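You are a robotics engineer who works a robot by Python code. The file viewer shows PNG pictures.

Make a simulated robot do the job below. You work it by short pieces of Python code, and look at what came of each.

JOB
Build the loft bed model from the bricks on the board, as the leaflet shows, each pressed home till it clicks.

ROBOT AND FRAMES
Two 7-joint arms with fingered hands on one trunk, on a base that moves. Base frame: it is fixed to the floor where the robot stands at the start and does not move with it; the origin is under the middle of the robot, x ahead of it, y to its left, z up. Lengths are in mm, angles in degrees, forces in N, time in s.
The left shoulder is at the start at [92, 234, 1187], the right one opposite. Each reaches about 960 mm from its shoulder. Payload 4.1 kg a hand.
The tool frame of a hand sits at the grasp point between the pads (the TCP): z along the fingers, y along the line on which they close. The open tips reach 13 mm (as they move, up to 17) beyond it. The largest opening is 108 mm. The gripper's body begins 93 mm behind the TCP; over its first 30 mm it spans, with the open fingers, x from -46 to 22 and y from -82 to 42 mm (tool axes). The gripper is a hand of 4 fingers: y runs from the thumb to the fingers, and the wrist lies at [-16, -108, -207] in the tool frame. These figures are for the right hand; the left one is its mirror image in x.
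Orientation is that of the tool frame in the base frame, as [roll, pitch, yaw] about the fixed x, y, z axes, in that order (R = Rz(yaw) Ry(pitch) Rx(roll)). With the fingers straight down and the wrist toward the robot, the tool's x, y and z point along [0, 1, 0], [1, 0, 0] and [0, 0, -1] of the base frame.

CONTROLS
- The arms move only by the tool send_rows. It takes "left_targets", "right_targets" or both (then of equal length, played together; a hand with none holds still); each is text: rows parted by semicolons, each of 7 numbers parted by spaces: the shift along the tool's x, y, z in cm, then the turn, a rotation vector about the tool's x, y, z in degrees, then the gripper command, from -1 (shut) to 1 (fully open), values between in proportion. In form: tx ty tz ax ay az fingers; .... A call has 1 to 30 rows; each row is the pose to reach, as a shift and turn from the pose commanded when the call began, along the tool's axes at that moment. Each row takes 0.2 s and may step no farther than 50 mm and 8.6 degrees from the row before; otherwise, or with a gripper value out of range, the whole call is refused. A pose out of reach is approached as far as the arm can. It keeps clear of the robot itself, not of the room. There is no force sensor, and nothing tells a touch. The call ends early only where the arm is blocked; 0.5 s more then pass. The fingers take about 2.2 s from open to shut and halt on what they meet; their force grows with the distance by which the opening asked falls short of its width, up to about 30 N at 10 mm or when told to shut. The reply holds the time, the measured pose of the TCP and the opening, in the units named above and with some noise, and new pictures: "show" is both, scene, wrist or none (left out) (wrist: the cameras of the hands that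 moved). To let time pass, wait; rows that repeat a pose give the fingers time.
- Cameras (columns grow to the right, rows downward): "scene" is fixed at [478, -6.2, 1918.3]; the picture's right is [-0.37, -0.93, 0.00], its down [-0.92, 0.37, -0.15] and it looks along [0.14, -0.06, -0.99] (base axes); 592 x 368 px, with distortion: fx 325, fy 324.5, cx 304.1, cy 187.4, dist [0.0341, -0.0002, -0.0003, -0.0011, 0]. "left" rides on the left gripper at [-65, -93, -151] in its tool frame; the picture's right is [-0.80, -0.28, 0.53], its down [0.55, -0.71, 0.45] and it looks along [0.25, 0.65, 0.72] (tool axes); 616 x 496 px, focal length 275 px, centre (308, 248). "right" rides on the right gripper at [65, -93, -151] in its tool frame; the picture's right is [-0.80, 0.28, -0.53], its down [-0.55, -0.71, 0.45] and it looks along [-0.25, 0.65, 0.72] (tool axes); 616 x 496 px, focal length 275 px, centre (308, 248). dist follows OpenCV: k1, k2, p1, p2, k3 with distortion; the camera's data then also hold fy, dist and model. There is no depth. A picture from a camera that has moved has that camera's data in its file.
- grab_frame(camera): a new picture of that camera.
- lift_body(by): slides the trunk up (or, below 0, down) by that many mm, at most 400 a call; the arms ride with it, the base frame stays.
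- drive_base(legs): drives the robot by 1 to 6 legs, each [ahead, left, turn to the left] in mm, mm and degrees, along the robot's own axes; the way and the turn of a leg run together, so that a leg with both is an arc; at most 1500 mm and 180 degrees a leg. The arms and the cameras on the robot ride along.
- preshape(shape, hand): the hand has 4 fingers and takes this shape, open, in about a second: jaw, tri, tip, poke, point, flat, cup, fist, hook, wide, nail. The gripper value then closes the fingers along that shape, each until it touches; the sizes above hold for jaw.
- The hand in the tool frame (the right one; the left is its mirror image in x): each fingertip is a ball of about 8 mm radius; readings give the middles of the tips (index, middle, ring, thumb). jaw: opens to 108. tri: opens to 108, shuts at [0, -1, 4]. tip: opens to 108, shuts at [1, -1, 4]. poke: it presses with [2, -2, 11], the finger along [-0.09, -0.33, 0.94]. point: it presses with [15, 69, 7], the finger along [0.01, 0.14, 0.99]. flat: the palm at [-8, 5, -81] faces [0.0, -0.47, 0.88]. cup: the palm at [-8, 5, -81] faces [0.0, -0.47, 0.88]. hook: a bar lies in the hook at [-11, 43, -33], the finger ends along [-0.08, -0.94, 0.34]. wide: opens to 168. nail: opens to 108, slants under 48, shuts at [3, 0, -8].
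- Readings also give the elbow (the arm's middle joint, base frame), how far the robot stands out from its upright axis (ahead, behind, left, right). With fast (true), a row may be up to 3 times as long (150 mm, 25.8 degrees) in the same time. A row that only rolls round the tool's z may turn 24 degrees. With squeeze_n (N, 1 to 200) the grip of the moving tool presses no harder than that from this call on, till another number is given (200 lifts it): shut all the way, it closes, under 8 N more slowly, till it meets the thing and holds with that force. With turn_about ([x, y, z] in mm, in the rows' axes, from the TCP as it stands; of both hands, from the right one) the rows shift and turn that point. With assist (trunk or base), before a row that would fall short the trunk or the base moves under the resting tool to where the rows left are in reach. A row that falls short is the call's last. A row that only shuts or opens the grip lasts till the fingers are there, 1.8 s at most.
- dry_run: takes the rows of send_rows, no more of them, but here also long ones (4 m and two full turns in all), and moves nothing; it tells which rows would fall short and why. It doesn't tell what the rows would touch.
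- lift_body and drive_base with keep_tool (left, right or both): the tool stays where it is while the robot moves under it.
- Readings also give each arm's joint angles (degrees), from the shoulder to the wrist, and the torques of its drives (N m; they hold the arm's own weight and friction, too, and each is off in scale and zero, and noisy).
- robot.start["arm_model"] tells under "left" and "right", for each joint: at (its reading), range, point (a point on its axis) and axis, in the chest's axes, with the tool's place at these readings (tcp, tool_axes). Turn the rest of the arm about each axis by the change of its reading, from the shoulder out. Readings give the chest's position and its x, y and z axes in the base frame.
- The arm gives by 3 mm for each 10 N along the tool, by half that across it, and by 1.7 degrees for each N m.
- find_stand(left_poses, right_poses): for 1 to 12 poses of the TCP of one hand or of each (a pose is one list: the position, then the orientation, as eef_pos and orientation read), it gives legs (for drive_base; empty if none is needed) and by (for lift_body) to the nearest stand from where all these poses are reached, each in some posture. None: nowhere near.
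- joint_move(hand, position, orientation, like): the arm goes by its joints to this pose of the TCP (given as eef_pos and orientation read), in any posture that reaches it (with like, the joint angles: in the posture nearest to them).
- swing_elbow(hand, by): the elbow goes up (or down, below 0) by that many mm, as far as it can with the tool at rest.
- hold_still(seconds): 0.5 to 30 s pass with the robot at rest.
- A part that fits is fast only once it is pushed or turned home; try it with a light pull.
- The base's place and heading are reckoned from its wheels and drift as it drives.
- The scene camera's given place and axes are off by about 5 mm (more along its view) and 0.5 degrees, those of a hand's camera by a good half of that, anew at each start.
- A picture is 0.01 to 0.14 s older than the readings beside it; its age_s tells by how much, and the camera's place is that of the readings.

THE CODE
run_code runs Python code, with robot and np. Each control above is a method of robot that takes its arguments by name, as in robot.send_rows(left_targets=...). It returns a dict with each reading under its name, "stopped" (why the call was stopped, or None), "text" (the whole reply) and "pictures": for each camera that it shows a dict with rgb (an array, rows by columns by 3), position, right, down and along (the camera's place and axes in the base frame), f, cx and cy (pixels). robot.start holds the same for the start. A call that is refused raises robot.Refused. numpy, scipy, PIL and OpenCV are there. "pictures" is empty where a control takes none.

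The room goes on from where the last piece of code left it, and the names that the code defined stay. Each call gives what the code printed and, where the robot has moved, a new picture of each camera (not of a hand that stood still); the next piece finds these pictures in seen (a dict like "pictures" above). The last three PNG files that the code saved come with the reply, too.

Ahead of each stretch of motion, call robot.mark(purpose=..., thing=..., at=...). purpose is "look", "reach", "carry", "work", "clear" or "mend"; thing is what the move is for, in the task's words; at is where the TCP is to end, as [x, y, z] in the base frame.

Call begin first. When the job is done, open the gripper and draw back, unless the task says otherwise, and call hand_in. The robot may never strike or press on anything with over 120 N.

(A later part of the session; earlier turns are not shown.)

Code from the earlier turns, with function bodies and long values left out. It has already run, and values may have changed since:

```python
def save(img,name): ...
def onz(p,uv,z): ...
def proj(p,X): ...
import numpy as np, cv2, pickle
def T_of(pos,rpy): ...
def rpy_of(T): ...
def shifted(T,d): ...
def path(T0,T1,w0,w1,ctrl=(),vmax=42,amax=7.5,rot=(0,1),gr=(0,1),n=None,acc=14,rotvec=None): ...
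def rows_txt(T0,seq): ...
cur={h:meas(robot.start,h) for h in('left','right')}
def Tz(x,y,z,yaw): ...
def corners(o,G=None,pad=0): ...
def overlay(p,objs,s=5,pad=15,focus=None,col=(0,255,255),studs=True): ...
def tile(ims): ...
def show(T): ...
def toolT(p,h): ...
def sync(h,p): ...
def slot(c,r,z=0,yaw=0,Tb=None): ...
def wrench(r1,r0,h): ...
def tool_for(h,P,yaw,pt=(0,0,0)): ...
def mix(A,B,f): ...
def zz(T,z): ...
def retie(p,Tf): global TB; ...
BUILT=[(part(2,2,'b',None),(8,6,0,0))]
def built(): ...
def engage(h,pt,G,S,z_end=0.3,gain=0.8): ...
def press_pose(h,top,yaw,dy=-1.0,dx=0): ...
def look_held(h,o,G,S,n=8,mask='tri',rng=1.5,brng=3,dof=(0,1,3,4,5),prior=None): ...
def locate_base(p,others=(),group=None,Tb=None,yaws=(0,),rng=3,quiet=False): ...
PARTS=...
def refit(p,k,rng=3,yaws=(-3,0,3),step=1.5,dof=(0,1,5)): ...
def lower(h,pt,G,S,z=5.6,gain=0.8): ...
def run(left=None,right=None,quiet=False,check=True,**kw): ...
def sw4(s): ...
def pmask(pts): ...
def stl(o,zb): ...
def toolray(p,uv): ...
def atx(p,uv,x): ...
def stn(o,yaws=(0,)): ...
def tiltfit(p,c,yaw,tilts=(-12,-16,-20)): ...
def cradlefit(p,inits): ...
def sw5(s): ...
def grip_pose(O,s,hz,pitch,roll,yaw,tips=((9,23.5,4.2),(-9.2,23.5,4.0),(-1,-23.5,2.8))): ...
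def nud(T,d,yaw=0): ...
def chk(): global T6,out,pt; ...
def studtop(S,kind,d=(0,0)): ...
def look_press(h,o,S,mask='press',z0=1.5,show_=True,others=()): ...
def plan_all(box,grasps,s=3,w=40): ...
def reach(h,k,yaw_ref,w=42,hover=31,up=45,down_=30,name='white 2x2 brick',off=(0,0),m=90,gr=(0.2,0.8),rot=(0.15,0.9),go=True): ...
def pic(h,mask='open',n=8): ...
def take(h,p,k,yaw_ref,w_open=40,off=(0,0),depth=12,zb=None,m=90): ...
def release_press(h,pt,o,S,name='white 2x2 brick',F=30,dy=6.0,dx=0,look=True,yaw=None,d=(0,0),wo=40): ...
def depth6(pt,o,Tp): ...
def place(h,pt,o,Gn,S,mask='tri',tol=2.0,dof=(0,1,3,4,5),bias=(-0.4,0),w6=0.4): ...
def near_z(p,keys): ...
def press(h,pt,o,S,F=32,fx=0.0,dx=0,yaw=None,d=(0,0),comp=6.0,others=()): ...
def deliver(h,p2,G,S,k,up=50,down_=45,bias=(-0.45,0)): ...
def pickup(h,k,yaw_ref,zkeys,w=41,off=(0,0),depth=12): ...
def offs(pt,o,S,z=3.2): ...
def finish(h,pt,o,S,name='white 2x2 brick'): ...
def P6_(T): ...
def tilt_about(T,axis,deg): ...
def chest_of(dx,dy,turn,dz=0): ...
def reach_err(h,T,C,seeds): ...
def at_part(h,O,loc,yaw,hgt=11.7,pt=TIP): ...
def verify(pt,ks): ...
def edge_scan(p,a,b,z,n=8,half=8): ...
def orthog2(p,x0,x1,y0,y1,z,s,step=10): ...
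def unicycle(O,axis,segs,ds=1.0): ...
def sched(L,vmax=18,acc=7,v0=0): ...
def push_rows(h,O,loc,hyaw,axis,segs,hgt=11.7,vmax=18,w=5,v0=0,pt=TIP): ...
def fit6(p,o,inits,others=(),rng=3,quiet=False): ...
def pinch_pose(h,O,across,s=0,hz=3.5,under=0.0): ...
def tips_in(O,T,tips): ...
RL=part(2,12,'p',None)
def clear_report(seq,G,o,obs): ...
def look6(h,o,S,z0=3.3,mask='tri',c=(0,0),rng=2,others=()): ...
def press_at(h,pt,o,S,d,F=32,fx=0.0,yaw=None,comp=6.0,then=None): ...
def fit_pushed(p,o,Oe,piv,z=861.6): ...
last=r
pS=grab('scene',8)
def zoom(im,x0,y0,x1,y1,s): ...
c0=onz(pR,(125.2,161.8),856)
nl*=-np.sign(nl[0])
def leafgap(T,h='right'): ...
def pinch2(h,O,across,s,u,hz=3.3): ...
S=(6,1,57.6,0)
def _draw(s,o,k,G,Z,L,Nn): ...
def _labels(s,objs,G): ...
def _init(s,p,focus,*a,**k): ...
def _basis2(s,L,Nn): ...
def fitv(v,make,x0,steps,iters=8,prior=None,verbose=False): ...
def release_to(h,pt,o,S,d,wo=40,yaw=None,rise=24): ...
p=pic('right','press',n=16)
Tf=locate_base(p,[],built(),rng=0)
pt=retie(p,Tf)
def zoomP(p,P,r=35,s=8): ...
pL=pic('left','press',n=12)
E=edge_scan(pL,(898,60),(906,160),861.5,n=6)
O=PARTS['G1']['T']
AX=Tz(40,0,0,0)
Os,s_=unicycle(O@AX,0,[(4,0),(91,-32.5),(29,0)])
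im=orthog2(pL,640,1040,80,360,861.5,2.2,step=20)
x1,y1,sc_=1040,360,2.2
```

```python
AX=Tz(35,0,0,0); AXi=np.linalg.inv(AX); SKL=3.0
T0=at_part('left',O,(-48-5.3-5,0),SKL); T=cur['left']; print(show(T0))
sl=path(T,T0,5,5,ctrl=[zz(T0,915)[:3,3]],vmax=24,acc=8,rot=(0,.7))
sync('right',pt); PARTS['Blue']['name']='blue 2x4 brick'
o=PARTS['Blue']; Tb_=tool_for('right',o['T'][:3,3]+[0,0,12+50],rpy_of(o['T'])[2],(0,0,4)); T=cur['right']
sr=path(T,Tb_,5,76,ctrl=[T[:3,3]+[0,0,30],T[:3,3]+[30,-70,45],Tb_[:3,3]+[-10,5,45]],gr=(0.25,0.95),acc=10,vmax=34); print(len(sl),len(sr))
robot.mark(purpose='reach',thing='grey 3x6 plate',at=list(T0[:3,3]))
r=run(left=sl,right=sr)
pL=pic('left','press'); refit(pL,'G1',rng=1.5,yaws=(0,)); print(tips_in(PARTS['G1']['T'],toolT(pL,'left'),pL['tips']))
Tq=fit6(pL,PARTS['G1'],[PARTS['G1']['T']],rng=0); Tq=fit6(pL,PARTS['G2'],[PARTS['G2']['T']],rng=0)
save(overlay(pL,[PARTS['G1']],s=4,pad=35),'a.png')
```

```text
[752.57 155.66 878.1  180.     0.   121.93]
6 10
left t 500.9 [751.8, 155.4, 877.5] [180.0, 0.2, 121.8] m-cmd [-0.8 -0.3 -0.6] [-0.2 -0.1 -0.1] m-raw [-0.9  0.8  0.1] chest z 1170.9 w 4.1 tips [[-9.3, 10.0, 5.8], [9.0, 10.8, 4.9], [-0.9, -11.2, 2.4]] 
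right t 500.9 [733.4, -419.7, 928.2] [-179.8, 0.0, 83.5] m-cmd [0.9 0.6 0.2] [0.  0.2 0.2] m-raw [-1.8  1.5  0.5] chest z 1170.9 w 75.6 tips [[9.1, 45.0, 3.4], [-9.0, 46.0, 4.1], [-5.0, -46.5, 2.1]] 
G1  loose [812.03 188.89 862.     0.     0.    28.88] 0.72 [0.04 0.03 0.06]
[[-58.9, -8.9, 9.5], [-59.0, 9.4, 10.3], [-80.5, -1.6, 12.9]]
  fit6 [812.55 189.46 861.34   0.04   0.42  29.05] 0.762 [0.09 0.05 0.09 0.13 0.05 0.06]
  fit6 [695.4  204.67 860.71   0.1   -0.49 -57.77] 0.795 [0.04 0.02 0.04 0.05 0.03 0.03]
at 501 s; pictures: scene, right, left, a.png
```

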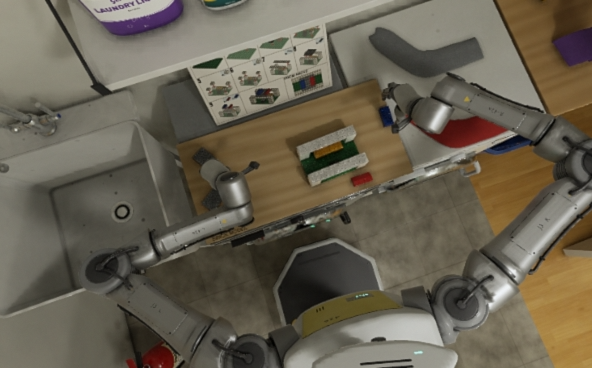

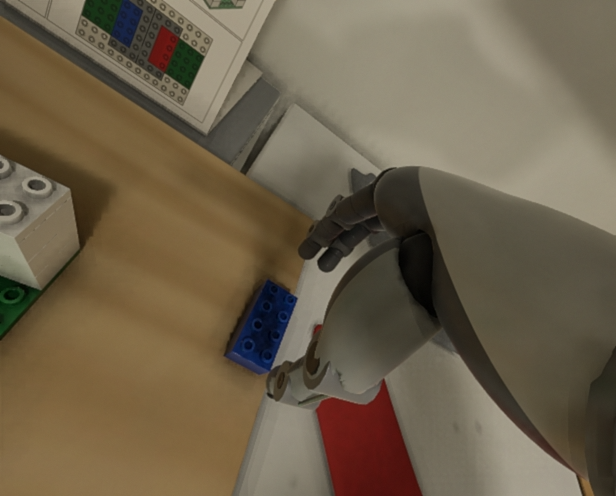

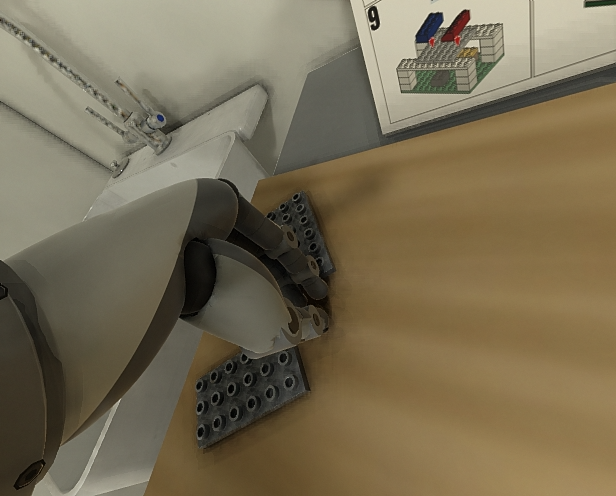

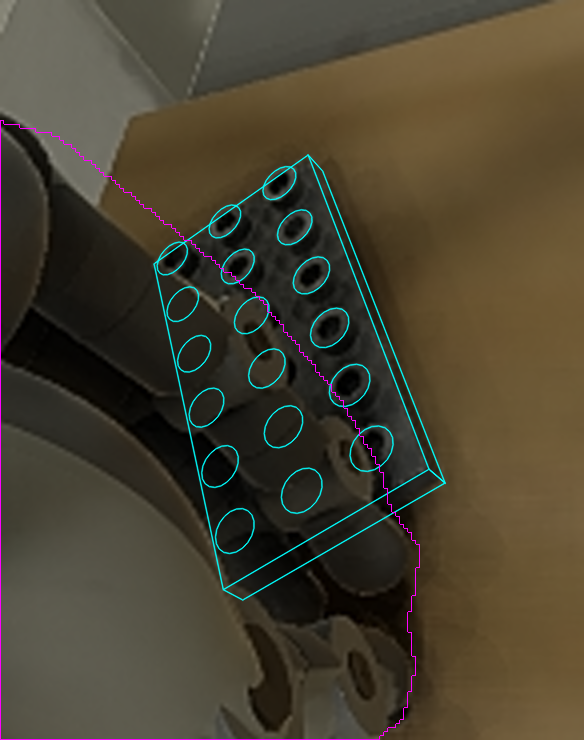

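```python
sync('left',pL); O=zz(PARTS['G1']['T'],862); O[:2,3]+=[0.3,0.3]
LOC=(-48-5.3-35,0)
first=[(at_part('left',O,(-48-5.3-1.5,0),SKL),5)]
rows,Oe=push_rows('left',O@AX,LOC,SKL,0,[(3,0),(88,-35.5)],vmax=13,v0=1); Oe=Oe@AXi; print(show(Oe),len(rows))
robot.mark(purpose='work',thing='grey 3x6 plate',at=list(rows[-1][0][:3,3]))
r=run(left=first+rows)
pL=pic('left','press'); Tq=fit_pushed(pL,PARTS['G1'],Oe,(-48,0),z=861.3); PARTS['G1']['T']=Tq
E=edge_scan(pL,(902,110),(906,190),861.5,n=5); print(E.round(1))
save(overlay(pL,[PARTS['G1']],s=4,pad=45),'a.png')
```

```text
[895.81 228.29 862.     0.     0.    -6.62] 9
left t 503.2 [833.8, 235.7, 879.2] [-179.8, -0.3, 86.5] m-cmd [1.7 0.6 1.1] [0.3 0.2 0.1] m-raw [0.5 1.1 0.9] chest z 1170.8 w 4.2 tips [[-9.3, 10.0, 5.8], [8.5, 8.9, 4.0], [-0.9, -11.2, 2.4]] 
  pushed [894.68 237.61 861.3    0.     0.     4.43] 0.68 tips [[-53.6, -8.2, 11.5], [-52.2, 9.6, 13.3], [-73.4, 3.0, 15.0]]
[[900.8 110.1]
 [901.5 130.1]
 [902.3 150.1]
 [903.3 170.1]
 [904.  190.1]]
at 503 s; pictures: scene, left, a.png
```

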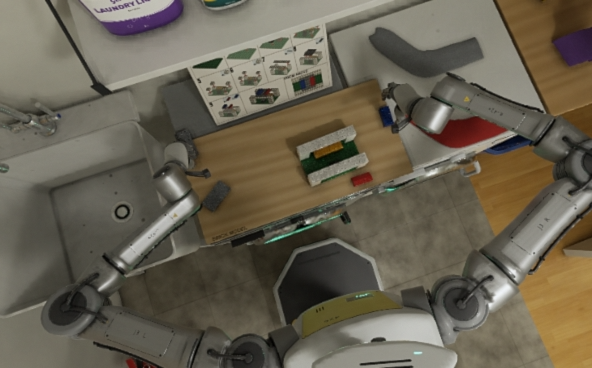

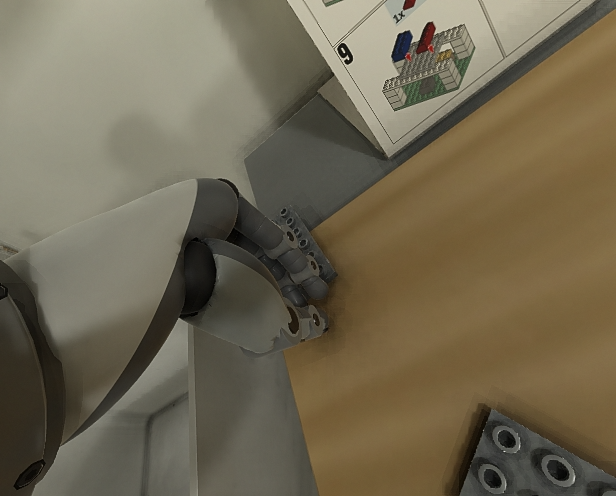

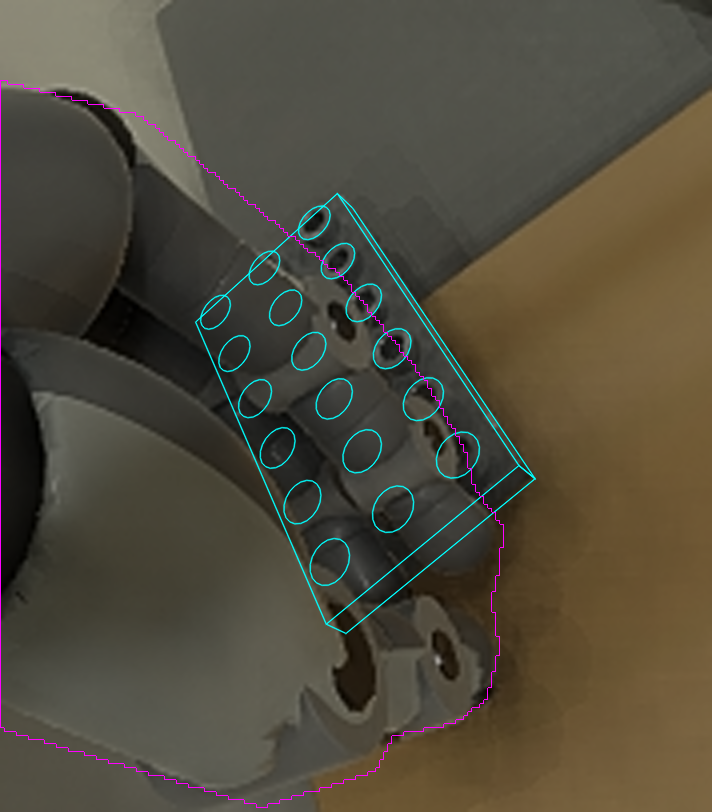

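```python
sync('left',pL); T=shifted(cur['left'],[0,0,-0.6]); dv=np.array([np.cos(np.radians(1.5)),np.sin(np.radians(1.5)),0])
rows=[(shifted(T,dv*x),5) for x in sched(30.5,vmax=8,acc=4)]; Te=rows[-1][0]
rows+=[(shifted(Te,d),5) for d in ([0,0,1],[-.5,0,3],[-1,0,6],[-2,0,10],[-3,0,17],[-3,0,26],[-2,0,33])]
robot.mark(purpose='work',thing='grey 3x6 plate',at=list(Te[:3,3]))
r=run(left=rows)
pL=pic('left','press',n=12)
inits=[T_of([925,238.5,858.5],[0,10,y]) for y in (-1,3)]
Tq=fit6(pL,PARTS['G1'],inits,rng=3)
E=edge_scan(pL,(902,130),(906,200),861.5,n=5); print(E.round(1))
save(overlay(pL,[dict(PARTS['G1'],T=Tq)],s=4,pad=45),'a.png')
```

```text
left t 506.2 [860.9, 236.3, 910.2] [-179.8, -0.2, 86.7] m-cmd [-0.1  0.3 -0.8] [-0.1 -0.   0.2] m-raw [-0.8  0.8 -0.5] chest z 1170.8 w 4.6 tips [[-9.3, 10.0, 5.8], [10.5, 11.8, 5.9], [-0.9, -11.2, 2.4]] 
  fit6 [924.45 237.62 858.43  -1.5    9.26   3.09] 0.241 [0.4  0.17 0.33 0.49 0.25 0.23]
  fit6 [928.07 240.41 858.92   2.18   9.91   5.55] 0.72 [0.14 0.05 0.12 0.19 0.08 0.07]
[[902.  130. ]
 [902.8 147.5]
 [903.5 165. ]
 [904.8 182.5]
 [905.3 200. ]]
at 506 s; pictures: scene, left, a.png
```

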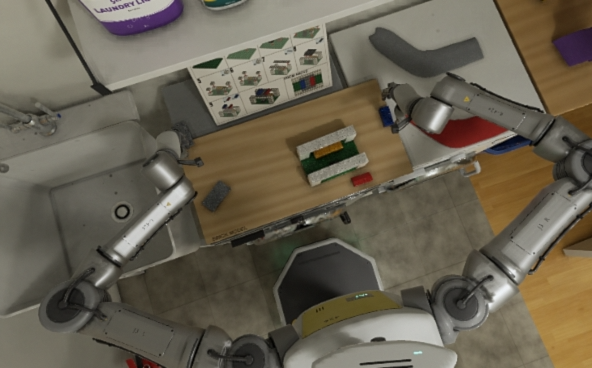

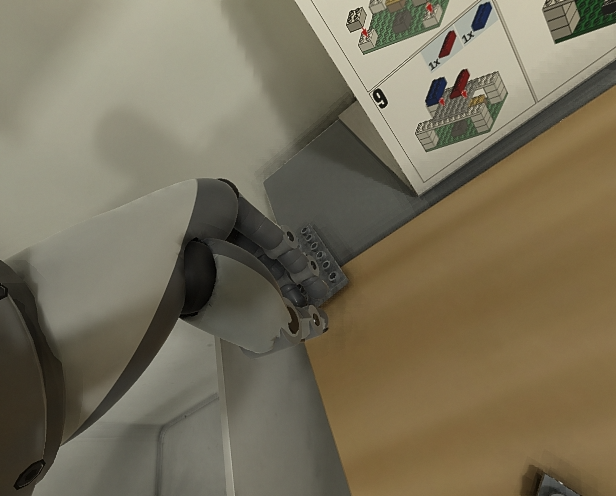

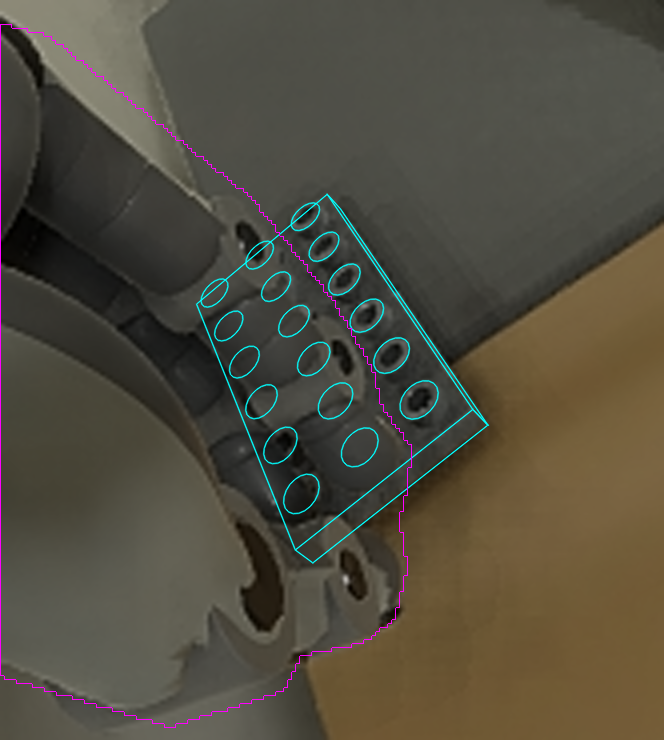

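```python
GO=dict(PARTS['G1'],T=Tq,name='grey 3x6 plate'); sync('left',pL)
for uv in [(25,130),(70,100),(15,150),(105,92)]: print(uv,[onz(pS,uv,z).round().tolist() for z in (900,1050,1200)])
Tg=pinch2('left',Tq,-90,-2,5); print(show(Tg),tips_in(Tq,Tg,[[-9,36,4.5],[9.7,36,4.5],[0,0,0],[2,-36,2.7]]))
Th=shifted(Tg,[0,0,26]); T=cur['left']
seq=path(T,Th,5,56,ctrl=[T[:3,3]+[10,0,8],Th[:3,3]+[-10,0,22]],rot=(0.0,0.92),gr=(0.1,0.85),acc=12)
d=robot.dry_run(left_targets=rows_txt(T,seq+[(Tg,56)])); print(len(seq),d['text'][:600]); print('wrist',(Tg@[16,-108,-207,1])[:3].round(),'cam',(Tg@[-65,-93,-151,1])[:3].round(), last['left_elbow'])
```

```text
(25, 130) [[1127.0, 687.0, 900.0], [1031.0, 585.0, 1050.0], [936.0, 483.0, 1200.0]]
(70, 100) [[1174.0, 531.0, 900.0], [1072.0, 452.0, 1050.0], [969.0, 373.0, 1200.0]]
(15, 150) [[1074.0, 732.0, 900.0], [986.0, 623.0, 1050.0], [898.0, 515.0, 1200.0]]
(105, 92) [[1161.0, 420.0, 900.0], [1060.0, 357.0, 1050.0], [960.0, 294.0, 1200.0]]
[ 926.11  239.96  866.18 -177.84    4.92    5.35] [[-11.8, -36.0, 1.5], [6.8, -36.0, 3.2], [-1.0, 36.0, 4.3]]
15 every row is in reach
left fingertips at the last pose, as now bent (base frame): [[919.0, 229.0, 862.0], [938.0, 229.0, 860.0], [959.0, 247.0, 924.0], [926.0, 250.0, 864.0]]
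wrist [ 951.  343. 1075.] cam [ 867.  322. 1026.] [508.4, 493.9, 1186.0]
at 506 s; pictures: scene
```

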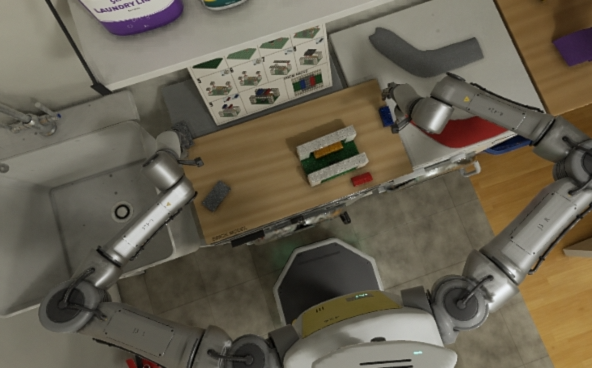

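```python
robot.mark(purpose='reach',thing='grey 3x6 plate',at=list(Tg[:3,3]))
r=run(left=seq)
pL=pic('left','open',n=12); Tq2=fit6(pL,GO,[Tq],rng=3); Tt=toolT(pL,'left'); print('tool',show(Tt)); print(tips_in(Tq2,Tt,pL['tips']))
print(edge_scan(pL,(902,140),(905,195),861.5,n=4).round(1))
save(overlay(pL,[dict(GO,T=Tq2)],s=4,pad=35),'a.png')
```

```text
left t 509.7 [929.1, 237.1, 892.9] [-178.0, 5.2, 5.0] m-cmd [ 3.  -2.9  0.7] [-0.2  0.3 -0.3] m-raw [ 1.7 -1.4  0.4] chest z 1172.4 w 54.2 tips [[-9.9, 35.9, 3.6], [10.5, 35.8, 5.0], [3.8, -36.6, 3.1]] 
  fit6 [929.76 240.23 857.96   1.61   9.67   5.28] 0.763 [0.04 0.04 0.07 0.08 0.08 0.05]
tool [ 927.95  238.17  893.45 -177.94    5.17    5.05]
[[-17.6, -36.8, 30.0], [2.9, -36.7, 30.2], [-3.9, 35.7, 32.2]]
[[904.2 139.9]
 [905.  158.2]
 [905.7 176.6]
 [906.7 194.9]]
at 510 s; pictures: scene, left, a.png
```

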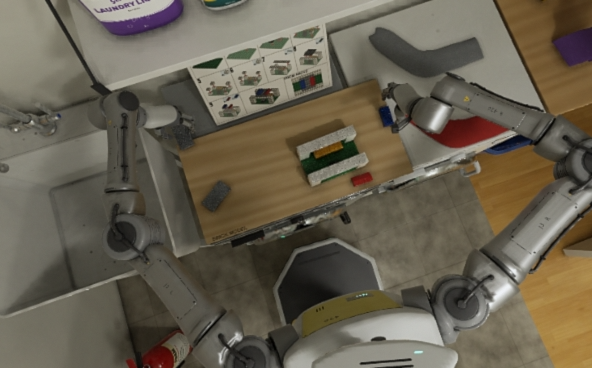

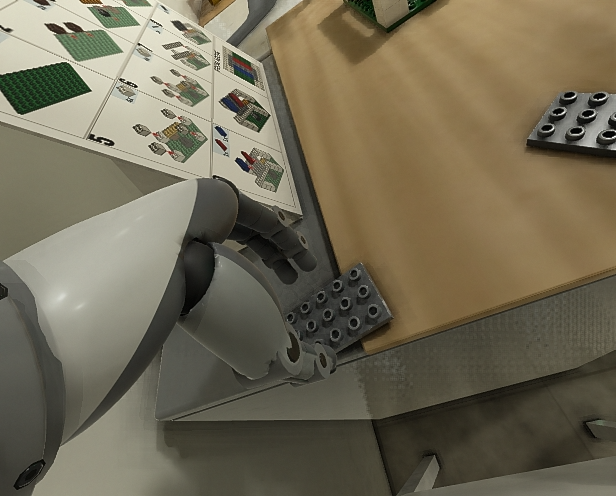

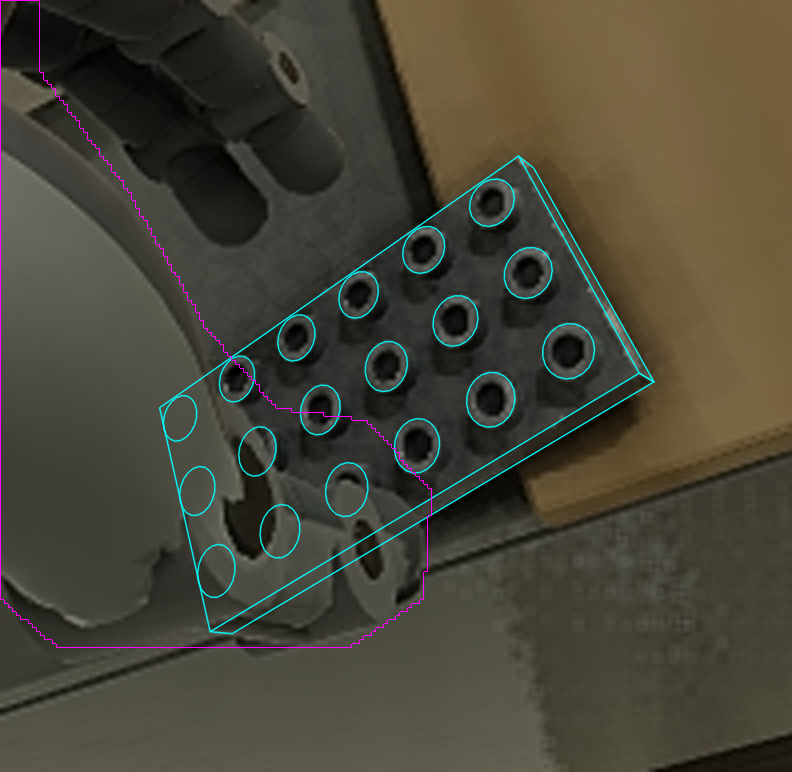

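```python
sync('left',pL); GO['T']=Tq2; Tg=pinch2('left',Tq2,-90,-2,5,hz=3.4); T=cur['left']; print(show(Tg))
robot.mark(purpose='reach',thing='grey 3x6 plate',at=list(Tg[:3,3]))
r0=last; r=run(left=path(T,Tg,56,56,ctrl=[zz(Tg,T[2,3]-8)[:3,3]],vmax=12,acc=6,rot=(0,.6)))
pL=pic('left',n=12); Tq3=fit6(pL,GO,[Tq2],rng=1.5); Tt=toolT(pL,'left'); print('tool',show(Tt)); print(tips_in(Tq3,Tt,pL['tips'])); print('G',show(np.linalg.inv(Tt)@Tq3),wrench(last,r0,'left'))
im=overlay(pL,[dict(GO,T=Tq3)],s=4,pad=35); save(im,'a.png')
```

```text
[ 927.78  239.86  865.3  -178.41    4.67    5.13]
left t 511.1 [928.9, 239.7, 865.1] [-178.3, 4.4, 5.1] m-cmd [ 1.1 -0.2 -0.2] [ 0.1 -0.3 -0. ] m-raw [ 1.6 -0.6  0.7] chest z 1172.5 w 54.6 tips [[-9.9, 35.9, 3.6], [8.4, 36.6, 4.1], [3.8, -36.6, 3.1]] 
  fit6 [930.47 239.44 856.46   0.98   9.49   5.42] 0.773 [0.03 0.04 0.06 0.06 0.07 0.05]
tool [ 928.76  240.35  864.98 -178.34    4.4     5.09]
[[-12.7, -34.6, 3.2], [5.6, -35.4, 4.3], [1.2, 37.8, 5.8]]
G [  2.27   1.29   8.34 179.29  -5.1   -0.18] [-0.2  0.4 -3.1]
at 511 s; pictures: scene, left, a.png
```

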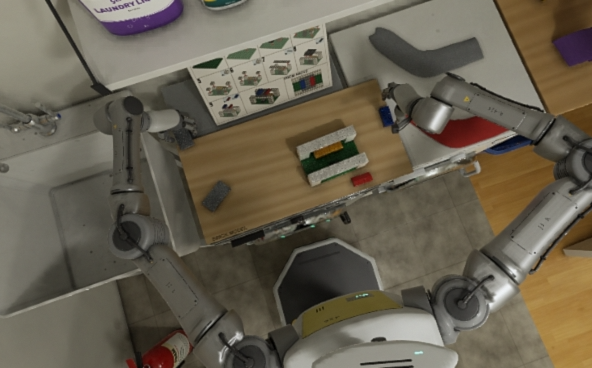

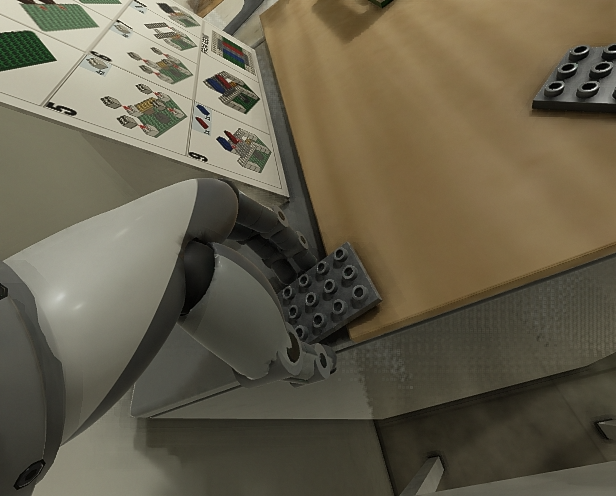

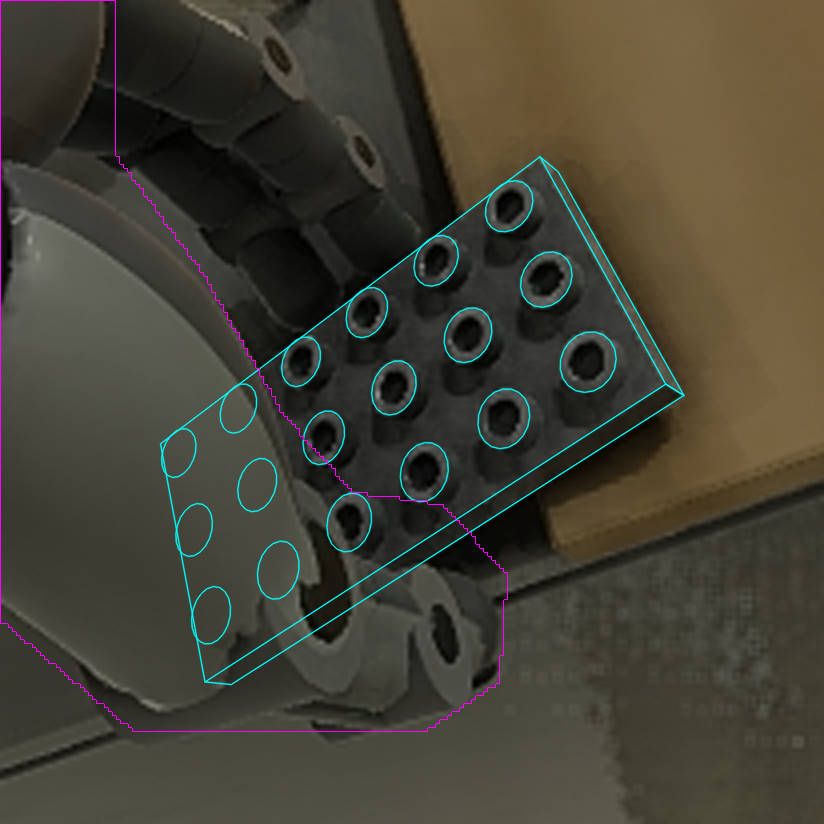

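```python
T=cur['left']; T=shifted(tilt_about(T,[1,0,0],-1.2),[0,-0.8,-0.9]); print(show(T))
r=run(left=[(T,53),(T,34)],squeeze_n=25)
pL=pic('left','tri',n=12); Tq4=fit6(pL,GO,[Tq3],rng=1.5); Tt=toolT(pL,'left'); print('tool',show(Tt)); print(tips_in(Tq4,Tt,pL['tips'])); G=np.linalg.inv(Tt)@Tq4; print('G',show(G))
im=overlay(pL,[dict(GO,T=Tq4)],s=4,pad=35); save(im,'a.png')
```

```text
[ 927.78  239.06  864.4  -179.61    4.78    5.04]
left t 512.5 [929.5, 239.8, 862.9] [-179.7, 4.5, 4.8] m-cmd [ 1.7  0.7 -1.5] [-0.1 -0.3 -0.2] m-raw [ 2.2  0.3 -0.6] chest z 1172.4 w 40.3 tips [[-9.3, 29.5, 3.7], [8.3, 30.4, 3.9], [2.2, -27.2, 2.6]] 
  fit6 [930.17 238.78 856.78   1.72   9.19   5.15] 0.77 [0.03 0.04 0.06 0.07 0.07 0.05]
tool [ 928.73  240.15  863.63 -179.69    4.4     4.89]
[[-11.5, -27.9, 2.7], [6.1, -28.8, 4.0], [0.1, 28.8, 3.4]]
G [   1.84    1.53    6.72 -178.62   -4.78   -0.24]
at 512 s; pictures: scene, left, a.png
```

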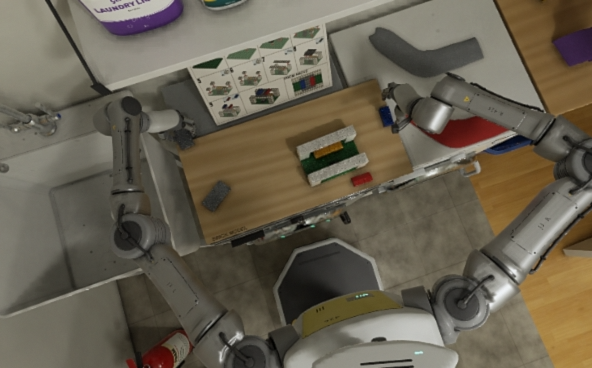

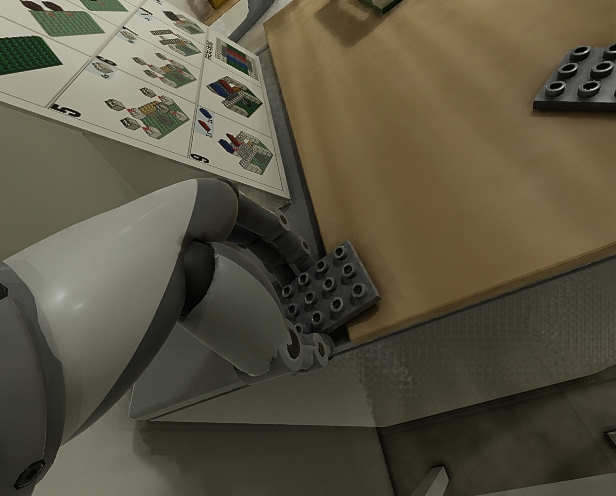

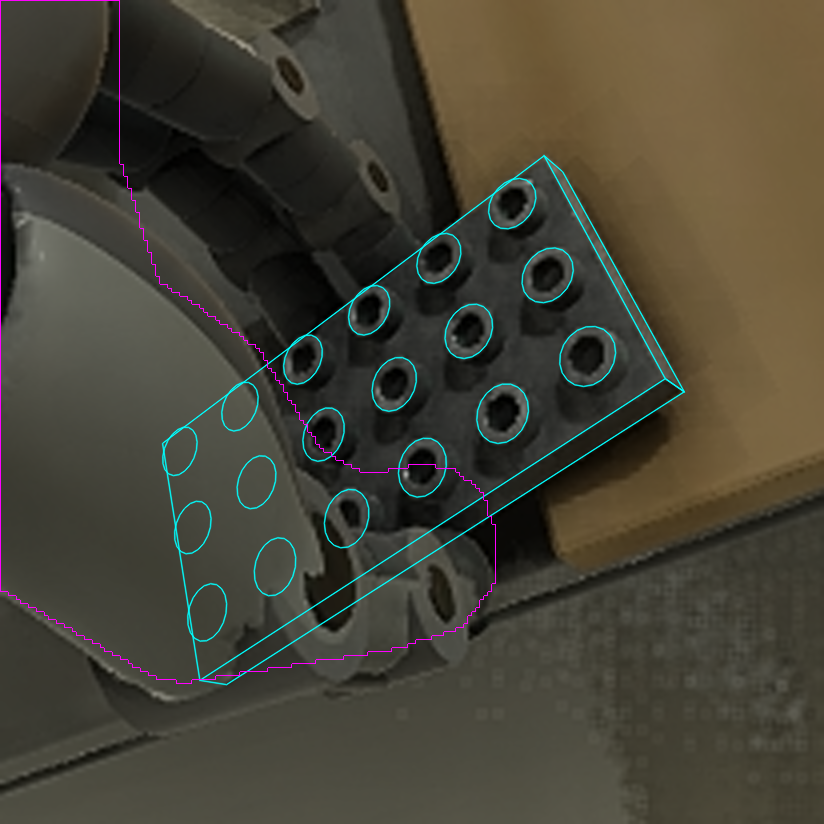

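```python
T=cur['left']; S=(7.5,4,64,0)
robot.mark(purpose='carry',thing='grey 3x6 plate',at=list(slot(*S)[:3,3]+[0,0,6.5]))
r=run(left=path(T,shifted(T,[-6,0,30]),34,34,vmax=12,acc=6))
pL=pic('left','tri',n=12); Tt=toolT(pL,'left'); Tq5=fit6(pL,GO,[Tt@G],rng=1.5); G=np.linalg.inv(Tt)@Tq5; print('G',show(G),tips_in(Tq5,Tt,pL['tips']))
save(overlay(pL,[dict(GO,T=Tq5)],s=4,pad=35),'a.png')
sync('left',pL); T=cur['left']; Th=slot(*S)@Tz(0,0,15,0)@np.linalg.inv(G); print(show(Th))
seq=path(T,Th,34,34,ctrl=[[860,235,960],[720,60,1010],Th[:3,3]+[0,20,55]],rot=(0.1,0.85),acc=10,vmax=42)
print(len(seq),clear_report(seq,G,GO,built()))
print([round(min(((corners(dict(GO,T=U@G))[:,:3]-c0)@nl))) for U,w in seq])
print(robot.dry_run(left_targets=rows_txt(T,seq+[(shifted(Th,[0,0,-15]),34)]))['text'][:900])
for nm,Tx in (('pressF',press_pose('left',studtop(S,'p',(-40,0)),-20,dy=11.5)),('pressB',press_pose('left',studtop(S,'p',(40,0)),-20,dy=11.5)),('pressF',press_pose('left',studtop(S,'p',(-40,0)),0,dy=11.5)),('pressB',press_pose('left',studtop(S,'p',(40,0)),0,dy=11.5))):
    print(nm,show(Tx),robot.dry_run(left_targets=rows_txt(T,seq+[(Tx,18)]))['text'][:300])
```

```text
left t 514.1 [922.0, 240.3, 893.4] [-179.5, 4.5, 5.0] m-cmd [ 0.2  1.2 -1. ] [ 0.1 -0.3 -0. ] m-raw [ 0.8  0.9 -0.1] chest z 1169.1 w 40.9 tips [[-9.3, 29.5, 3.7], [9.5, 28.2, 3.8], [2.2, -29.2, 3.5]] 
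  fit6 [922.97 239.89 886.29   1.85   9.15   5.23] 0.785 [0.03 0.05 0.06 0.07 0.07 0.04]
G [   1.95    1.37    7.04 -178.69   -4.72   -0.2 ] [[-11.6, -28.0, 3.0], [7.2, -26.8, 4.5], [0.1, 30.6, 2.9]]
[ 666.52 -213.87  952.83  178.7    -4.72   -0.03]
18 [(338, 881), (330, 891), (314, 905), (288, 921), (254, 936), (218, 949), (182, 959), (147, 967), (112, 974), (76, 979), (39, 983), (1, 984), (-10, 983), (-19, 978), (-19, 970), (-19, 960), (-18, 950), (-16, 946)]
[-37, -23, -1, 27, 57, 83, 107, 129, 149, 166, 182, 195, 206, 214, 217, 216, 212, 210]
every row is in reach
left fingertips at the last pose, as now bent (base frame): [[659.0, -244.0, 935.0], [677.0, -244.0, 936.0], [689.0, -209.0, 1012.0], [670.0, -186.0, 935.0]]
pressF [ 618.23 -211.51  953.   -180.      0.     70.  ] every row is in reach
left fingertips at the last pose, as now bent (base frame): [[644.0, -231.0, 950.0], [650.0, -214.0, 950.0], [624.0, -186.0, 1025.0], [593.0, -201.0, 951.0]]
pressB [ 698.23 -211.42  953.   -180.      0.     70.  ] every row is in reach
left fingertips at the last pose, as now bent (base frame): [[724.0, -231.0, 950.0], [730.0, -214.0, 950.0], [704.0, -186.0, 1025.0], [673.0, -201.0, 951.0]]
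pressF [ 617.54 -215.44  953.    180.      0.     90.  ] every row is in reach
left fingertips at the last pose, as now bent (base frame): [[648.0, -226.0, 950.0], [648.0, -208.0, 950.0], [614.0, -190.0, 1025.0], [590.0, -215.0, 951.0]]
pressB [ 697.54 -215.35  953.    180.      0.     90.  ] every row is in reach
left fingertips at the last pose, as now bent (base frame): [[728.0, -226.0, 950.0], [728.0, -208.0, 950.0], [694.0, -190.0, 1025.0], [670.0, -215.0, 951.0]]
at 514 s; pictures: scene, left, a.png
```

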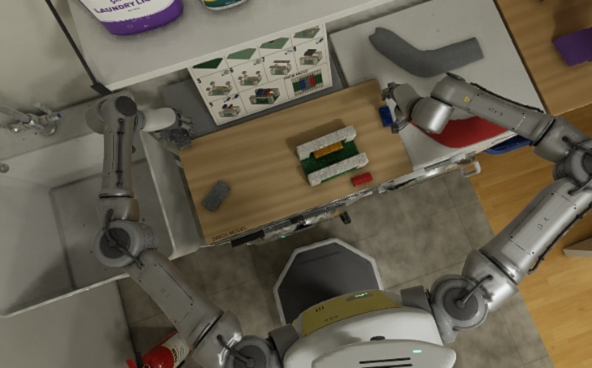

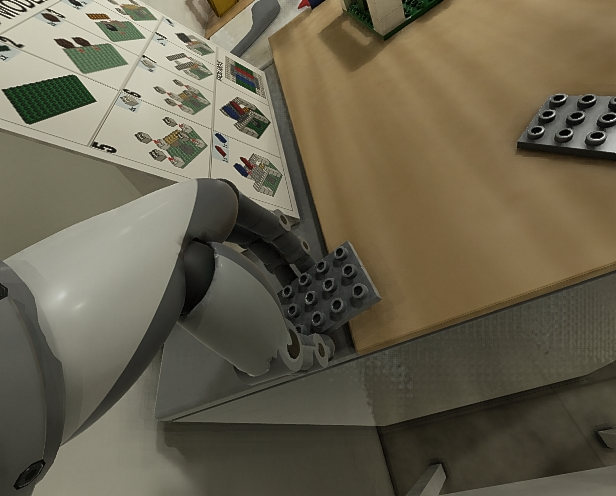

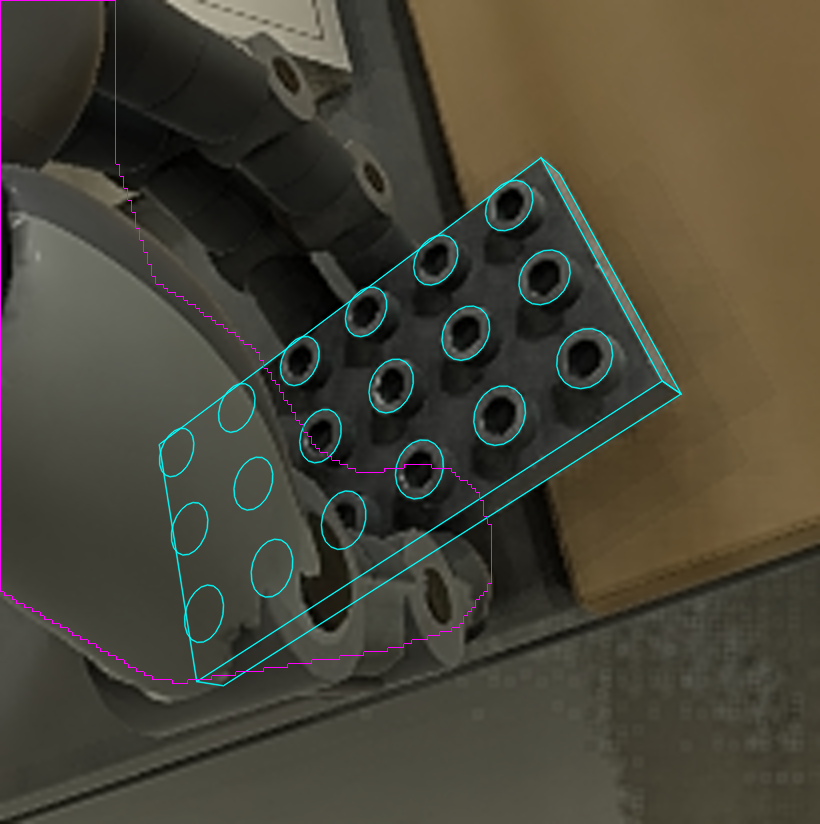

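```python
robot.mark(purpose='carry',thing='grey 3x6 plate',at=list((slot(*S)@np.linalg.inv(G))[:3,3]))
r=run(left=seq); PARTS.pop('G1')
pt,Tp,Gn=look_held('left',GO,G,S,brng=4.5,rng=1.5)
G6=depth6(pt,GO,Tp)
save(overlay(pt,built()[16:]+[dict(GO,T=Tp)],s=3,pad=20),'a.png')
```

```text
left t 519.0 [669.2, -214.6, 954.8] [178.6, -4.7, 0.2] m-cmd [ 2.7 -0.7  2. ] [-0.1  0.   0.2] m-raw [0.9 1.9 1.5] chest z 1167.2 w 40.7 tips [[-9.5, 29.3, 3.9], [9.5, 28.2, 3.8], [2.2, -29.2, 3.5]] 
base [ 670.04 -189.91  861.99   -0.      0.08    0.09] 0.793
tool [ 667.91 -213.97  954.59  178.61   -4.85    0.25] tool-cmd [ 1.39 -0.1   1.76]
part 0.78 in tool [   2.11    1.14    7.05 -178.67   -4.67    0.38] ycue 1.44
ERR [ 0.53 -1.36 16.77 -0.02 -0.19 -0.34]  with old G [ 0.37 -1.59 16.77 -0.1  -0.12  0.24]
  6dof in tool [   2.02    1.07    6.93 -178.71   -4.82    0.46] 0.787 ycue 1.36
at 519 s; pictures: scene, left, a.png
```

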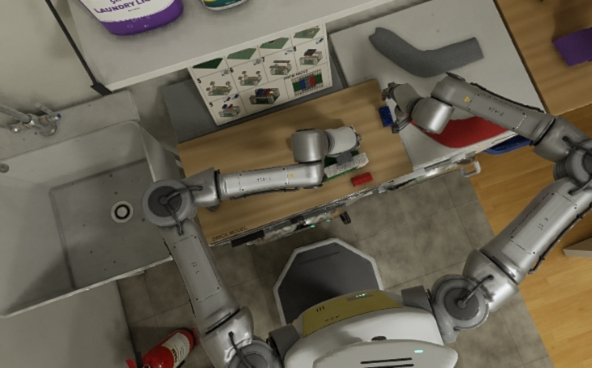

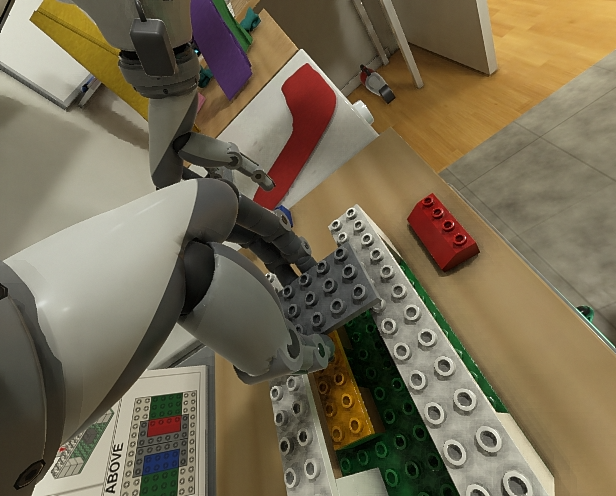

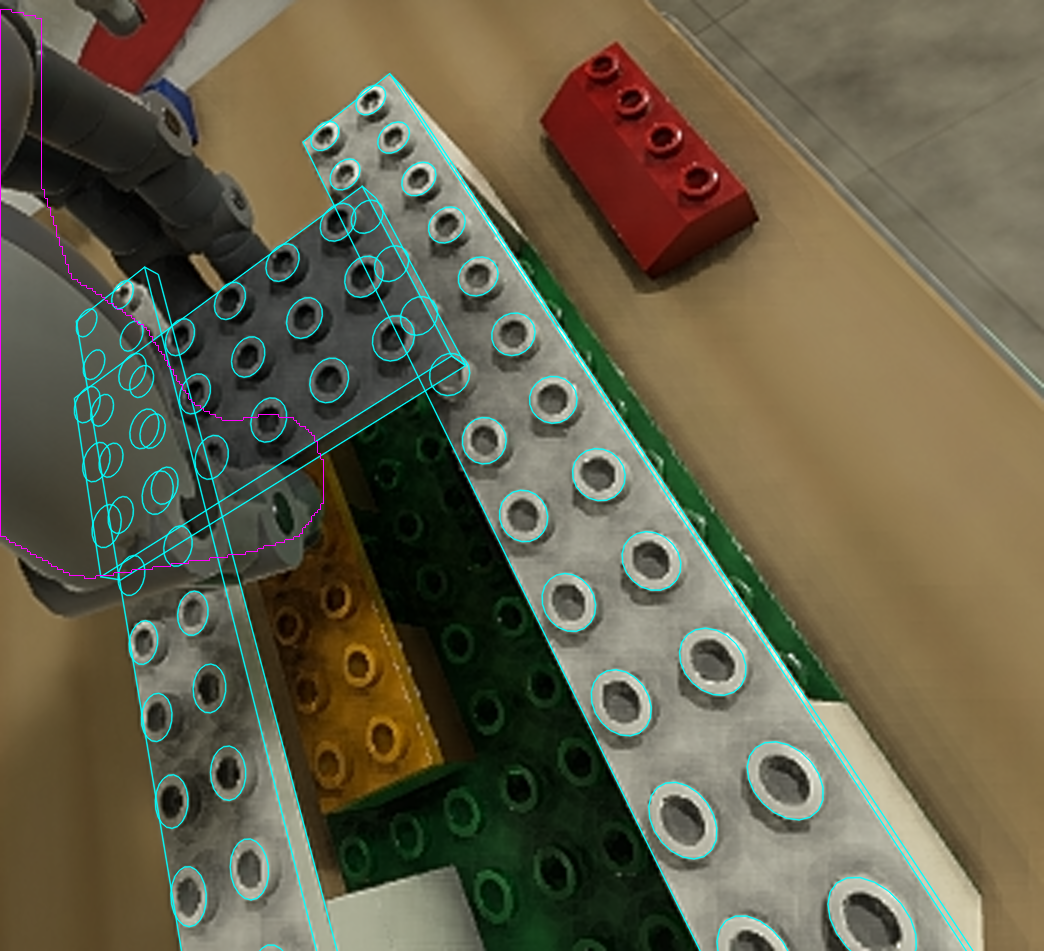

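```python
Gm=mix(mix(G,Gn,0.7),G6,0.4)
r=lower('left',pt,Gm,S,z=6.5,gain=0.9)
pt,Tp,G2=look_held('left',GO,Gm,S,brng=1.5,rng=0.75); G6=depth6(pt,GO,Tp); verify(pt,[16,17])
```

```text
left t 520.3 [668.2, -215.2, 945.1] [178.6, -4.7, 0.2] m-cmd [ 0.7 -2.4  0.8] [-0.1  0.  -0.3] m-raw [0.4 0.1 2.1] chest z 1167.2 w 40.7 tips [[-9.5, 29.3, 3.9], [9.5, 28.2, 3.8], [2.2, -29.2, 3.5]] 
base [ 670.73 -190.66  862.82    0.      0.08    0.1 ] 0.801
tool [ 667.97 -214.55  944.27  178.63   -4.81    0.24] tool-cmd [ 0.47 -1.8  -0.01]
part 0.74 in tool [   2.1     0.99    7.   -178.77   -4.88    0.44] ycue 1.28
ERR [-0.12 -1.03  6.49 -0.09  0.06 -0.41]  with old G [-0.17 -1.2   6.49 -0.03 -0.08 -0.28]
  6dof in tool [   2.1     0.97    7.   -178.76   -4.88    0.42] 0.738 ycue 1.26
(6, 7, 57.6, 0)  seat (2,) [ 0.    0.   -0.03  0.    0.    0.  ] 0.703 [0.02]
  seat (2, 3, 4) [ 0.    0.   -0.04 -0.    0.06  0.  ] 0.705 [0.03 0.03 0.06]
(6, 1, 57.6, 0)  seat (2,) [ 0.    0.   -0.01  0.    0.    0.  ] 0.762 [0.02]
  seat (2, 3, 4) [ 0.    0.    0.01 -0.02 -0.11  0.  ] 0.768 [0.02 0.01 0.03]
at 520 s; pictures: scene, left
```

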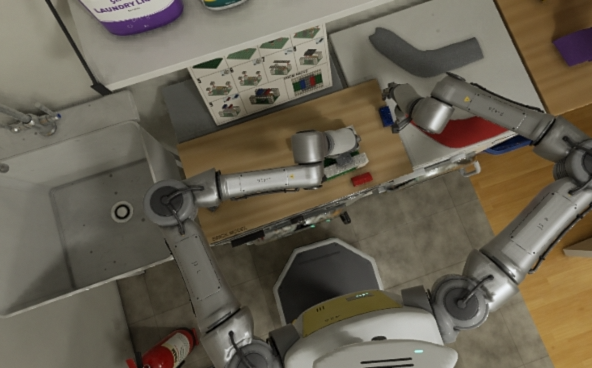

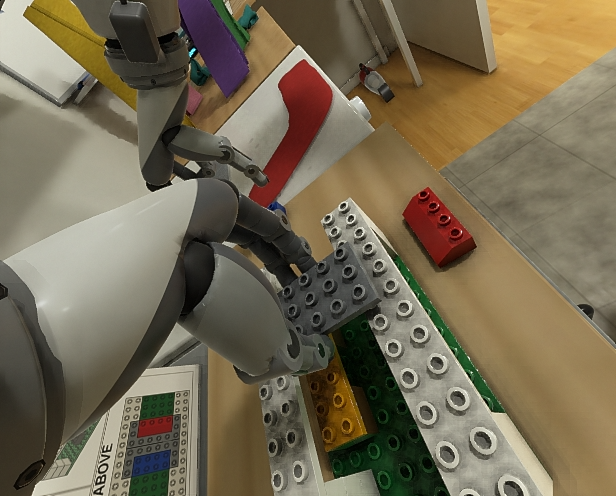

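```python
Gm=mix(Gm,mix(G2,G6,0.5),0.6); r0=last
r=engage('left',pt,Gm,slot(*S)@Tz(0.1,0,0,0),z_end=1.5,gain=0.75); print(wrench(last,r0,'left'))
pt,Te=look6('left',GO,S)
save(overlay(pt,[dict(GO,T=Te)],s=5,pad=30),'a.png')
```

```text
left t 521.6 [668.7, -213.3, 939.7] [178.6, -4.7, 0.6] m-cmd [0.6 0.4 0.4] [-0.1  0.1  0.1] m-raw [0.7 1.2 1.7] chest z 1167.3 w 40.6 tips [[-9.5, 29.3, 3.9], [9.5, 28.2, 3.8], [2.2, -29.2, 3.5]] 
[ 0.9  0.3 -2.9]
base [ 670.68 -188.96  862.73    0.04    0.15    0.08] 0.783
tool [ 668.24 -212.22  940.31  178.63   -4.81    0.65] | part [ 0.06 -0.03  3.24 -0.01 -0.03  0.02] 0.743 in tool [   2.01    0.65    6.28 -178.68   -4.79    0.44]
at 522 s; pictures: scene, left, a.png
```

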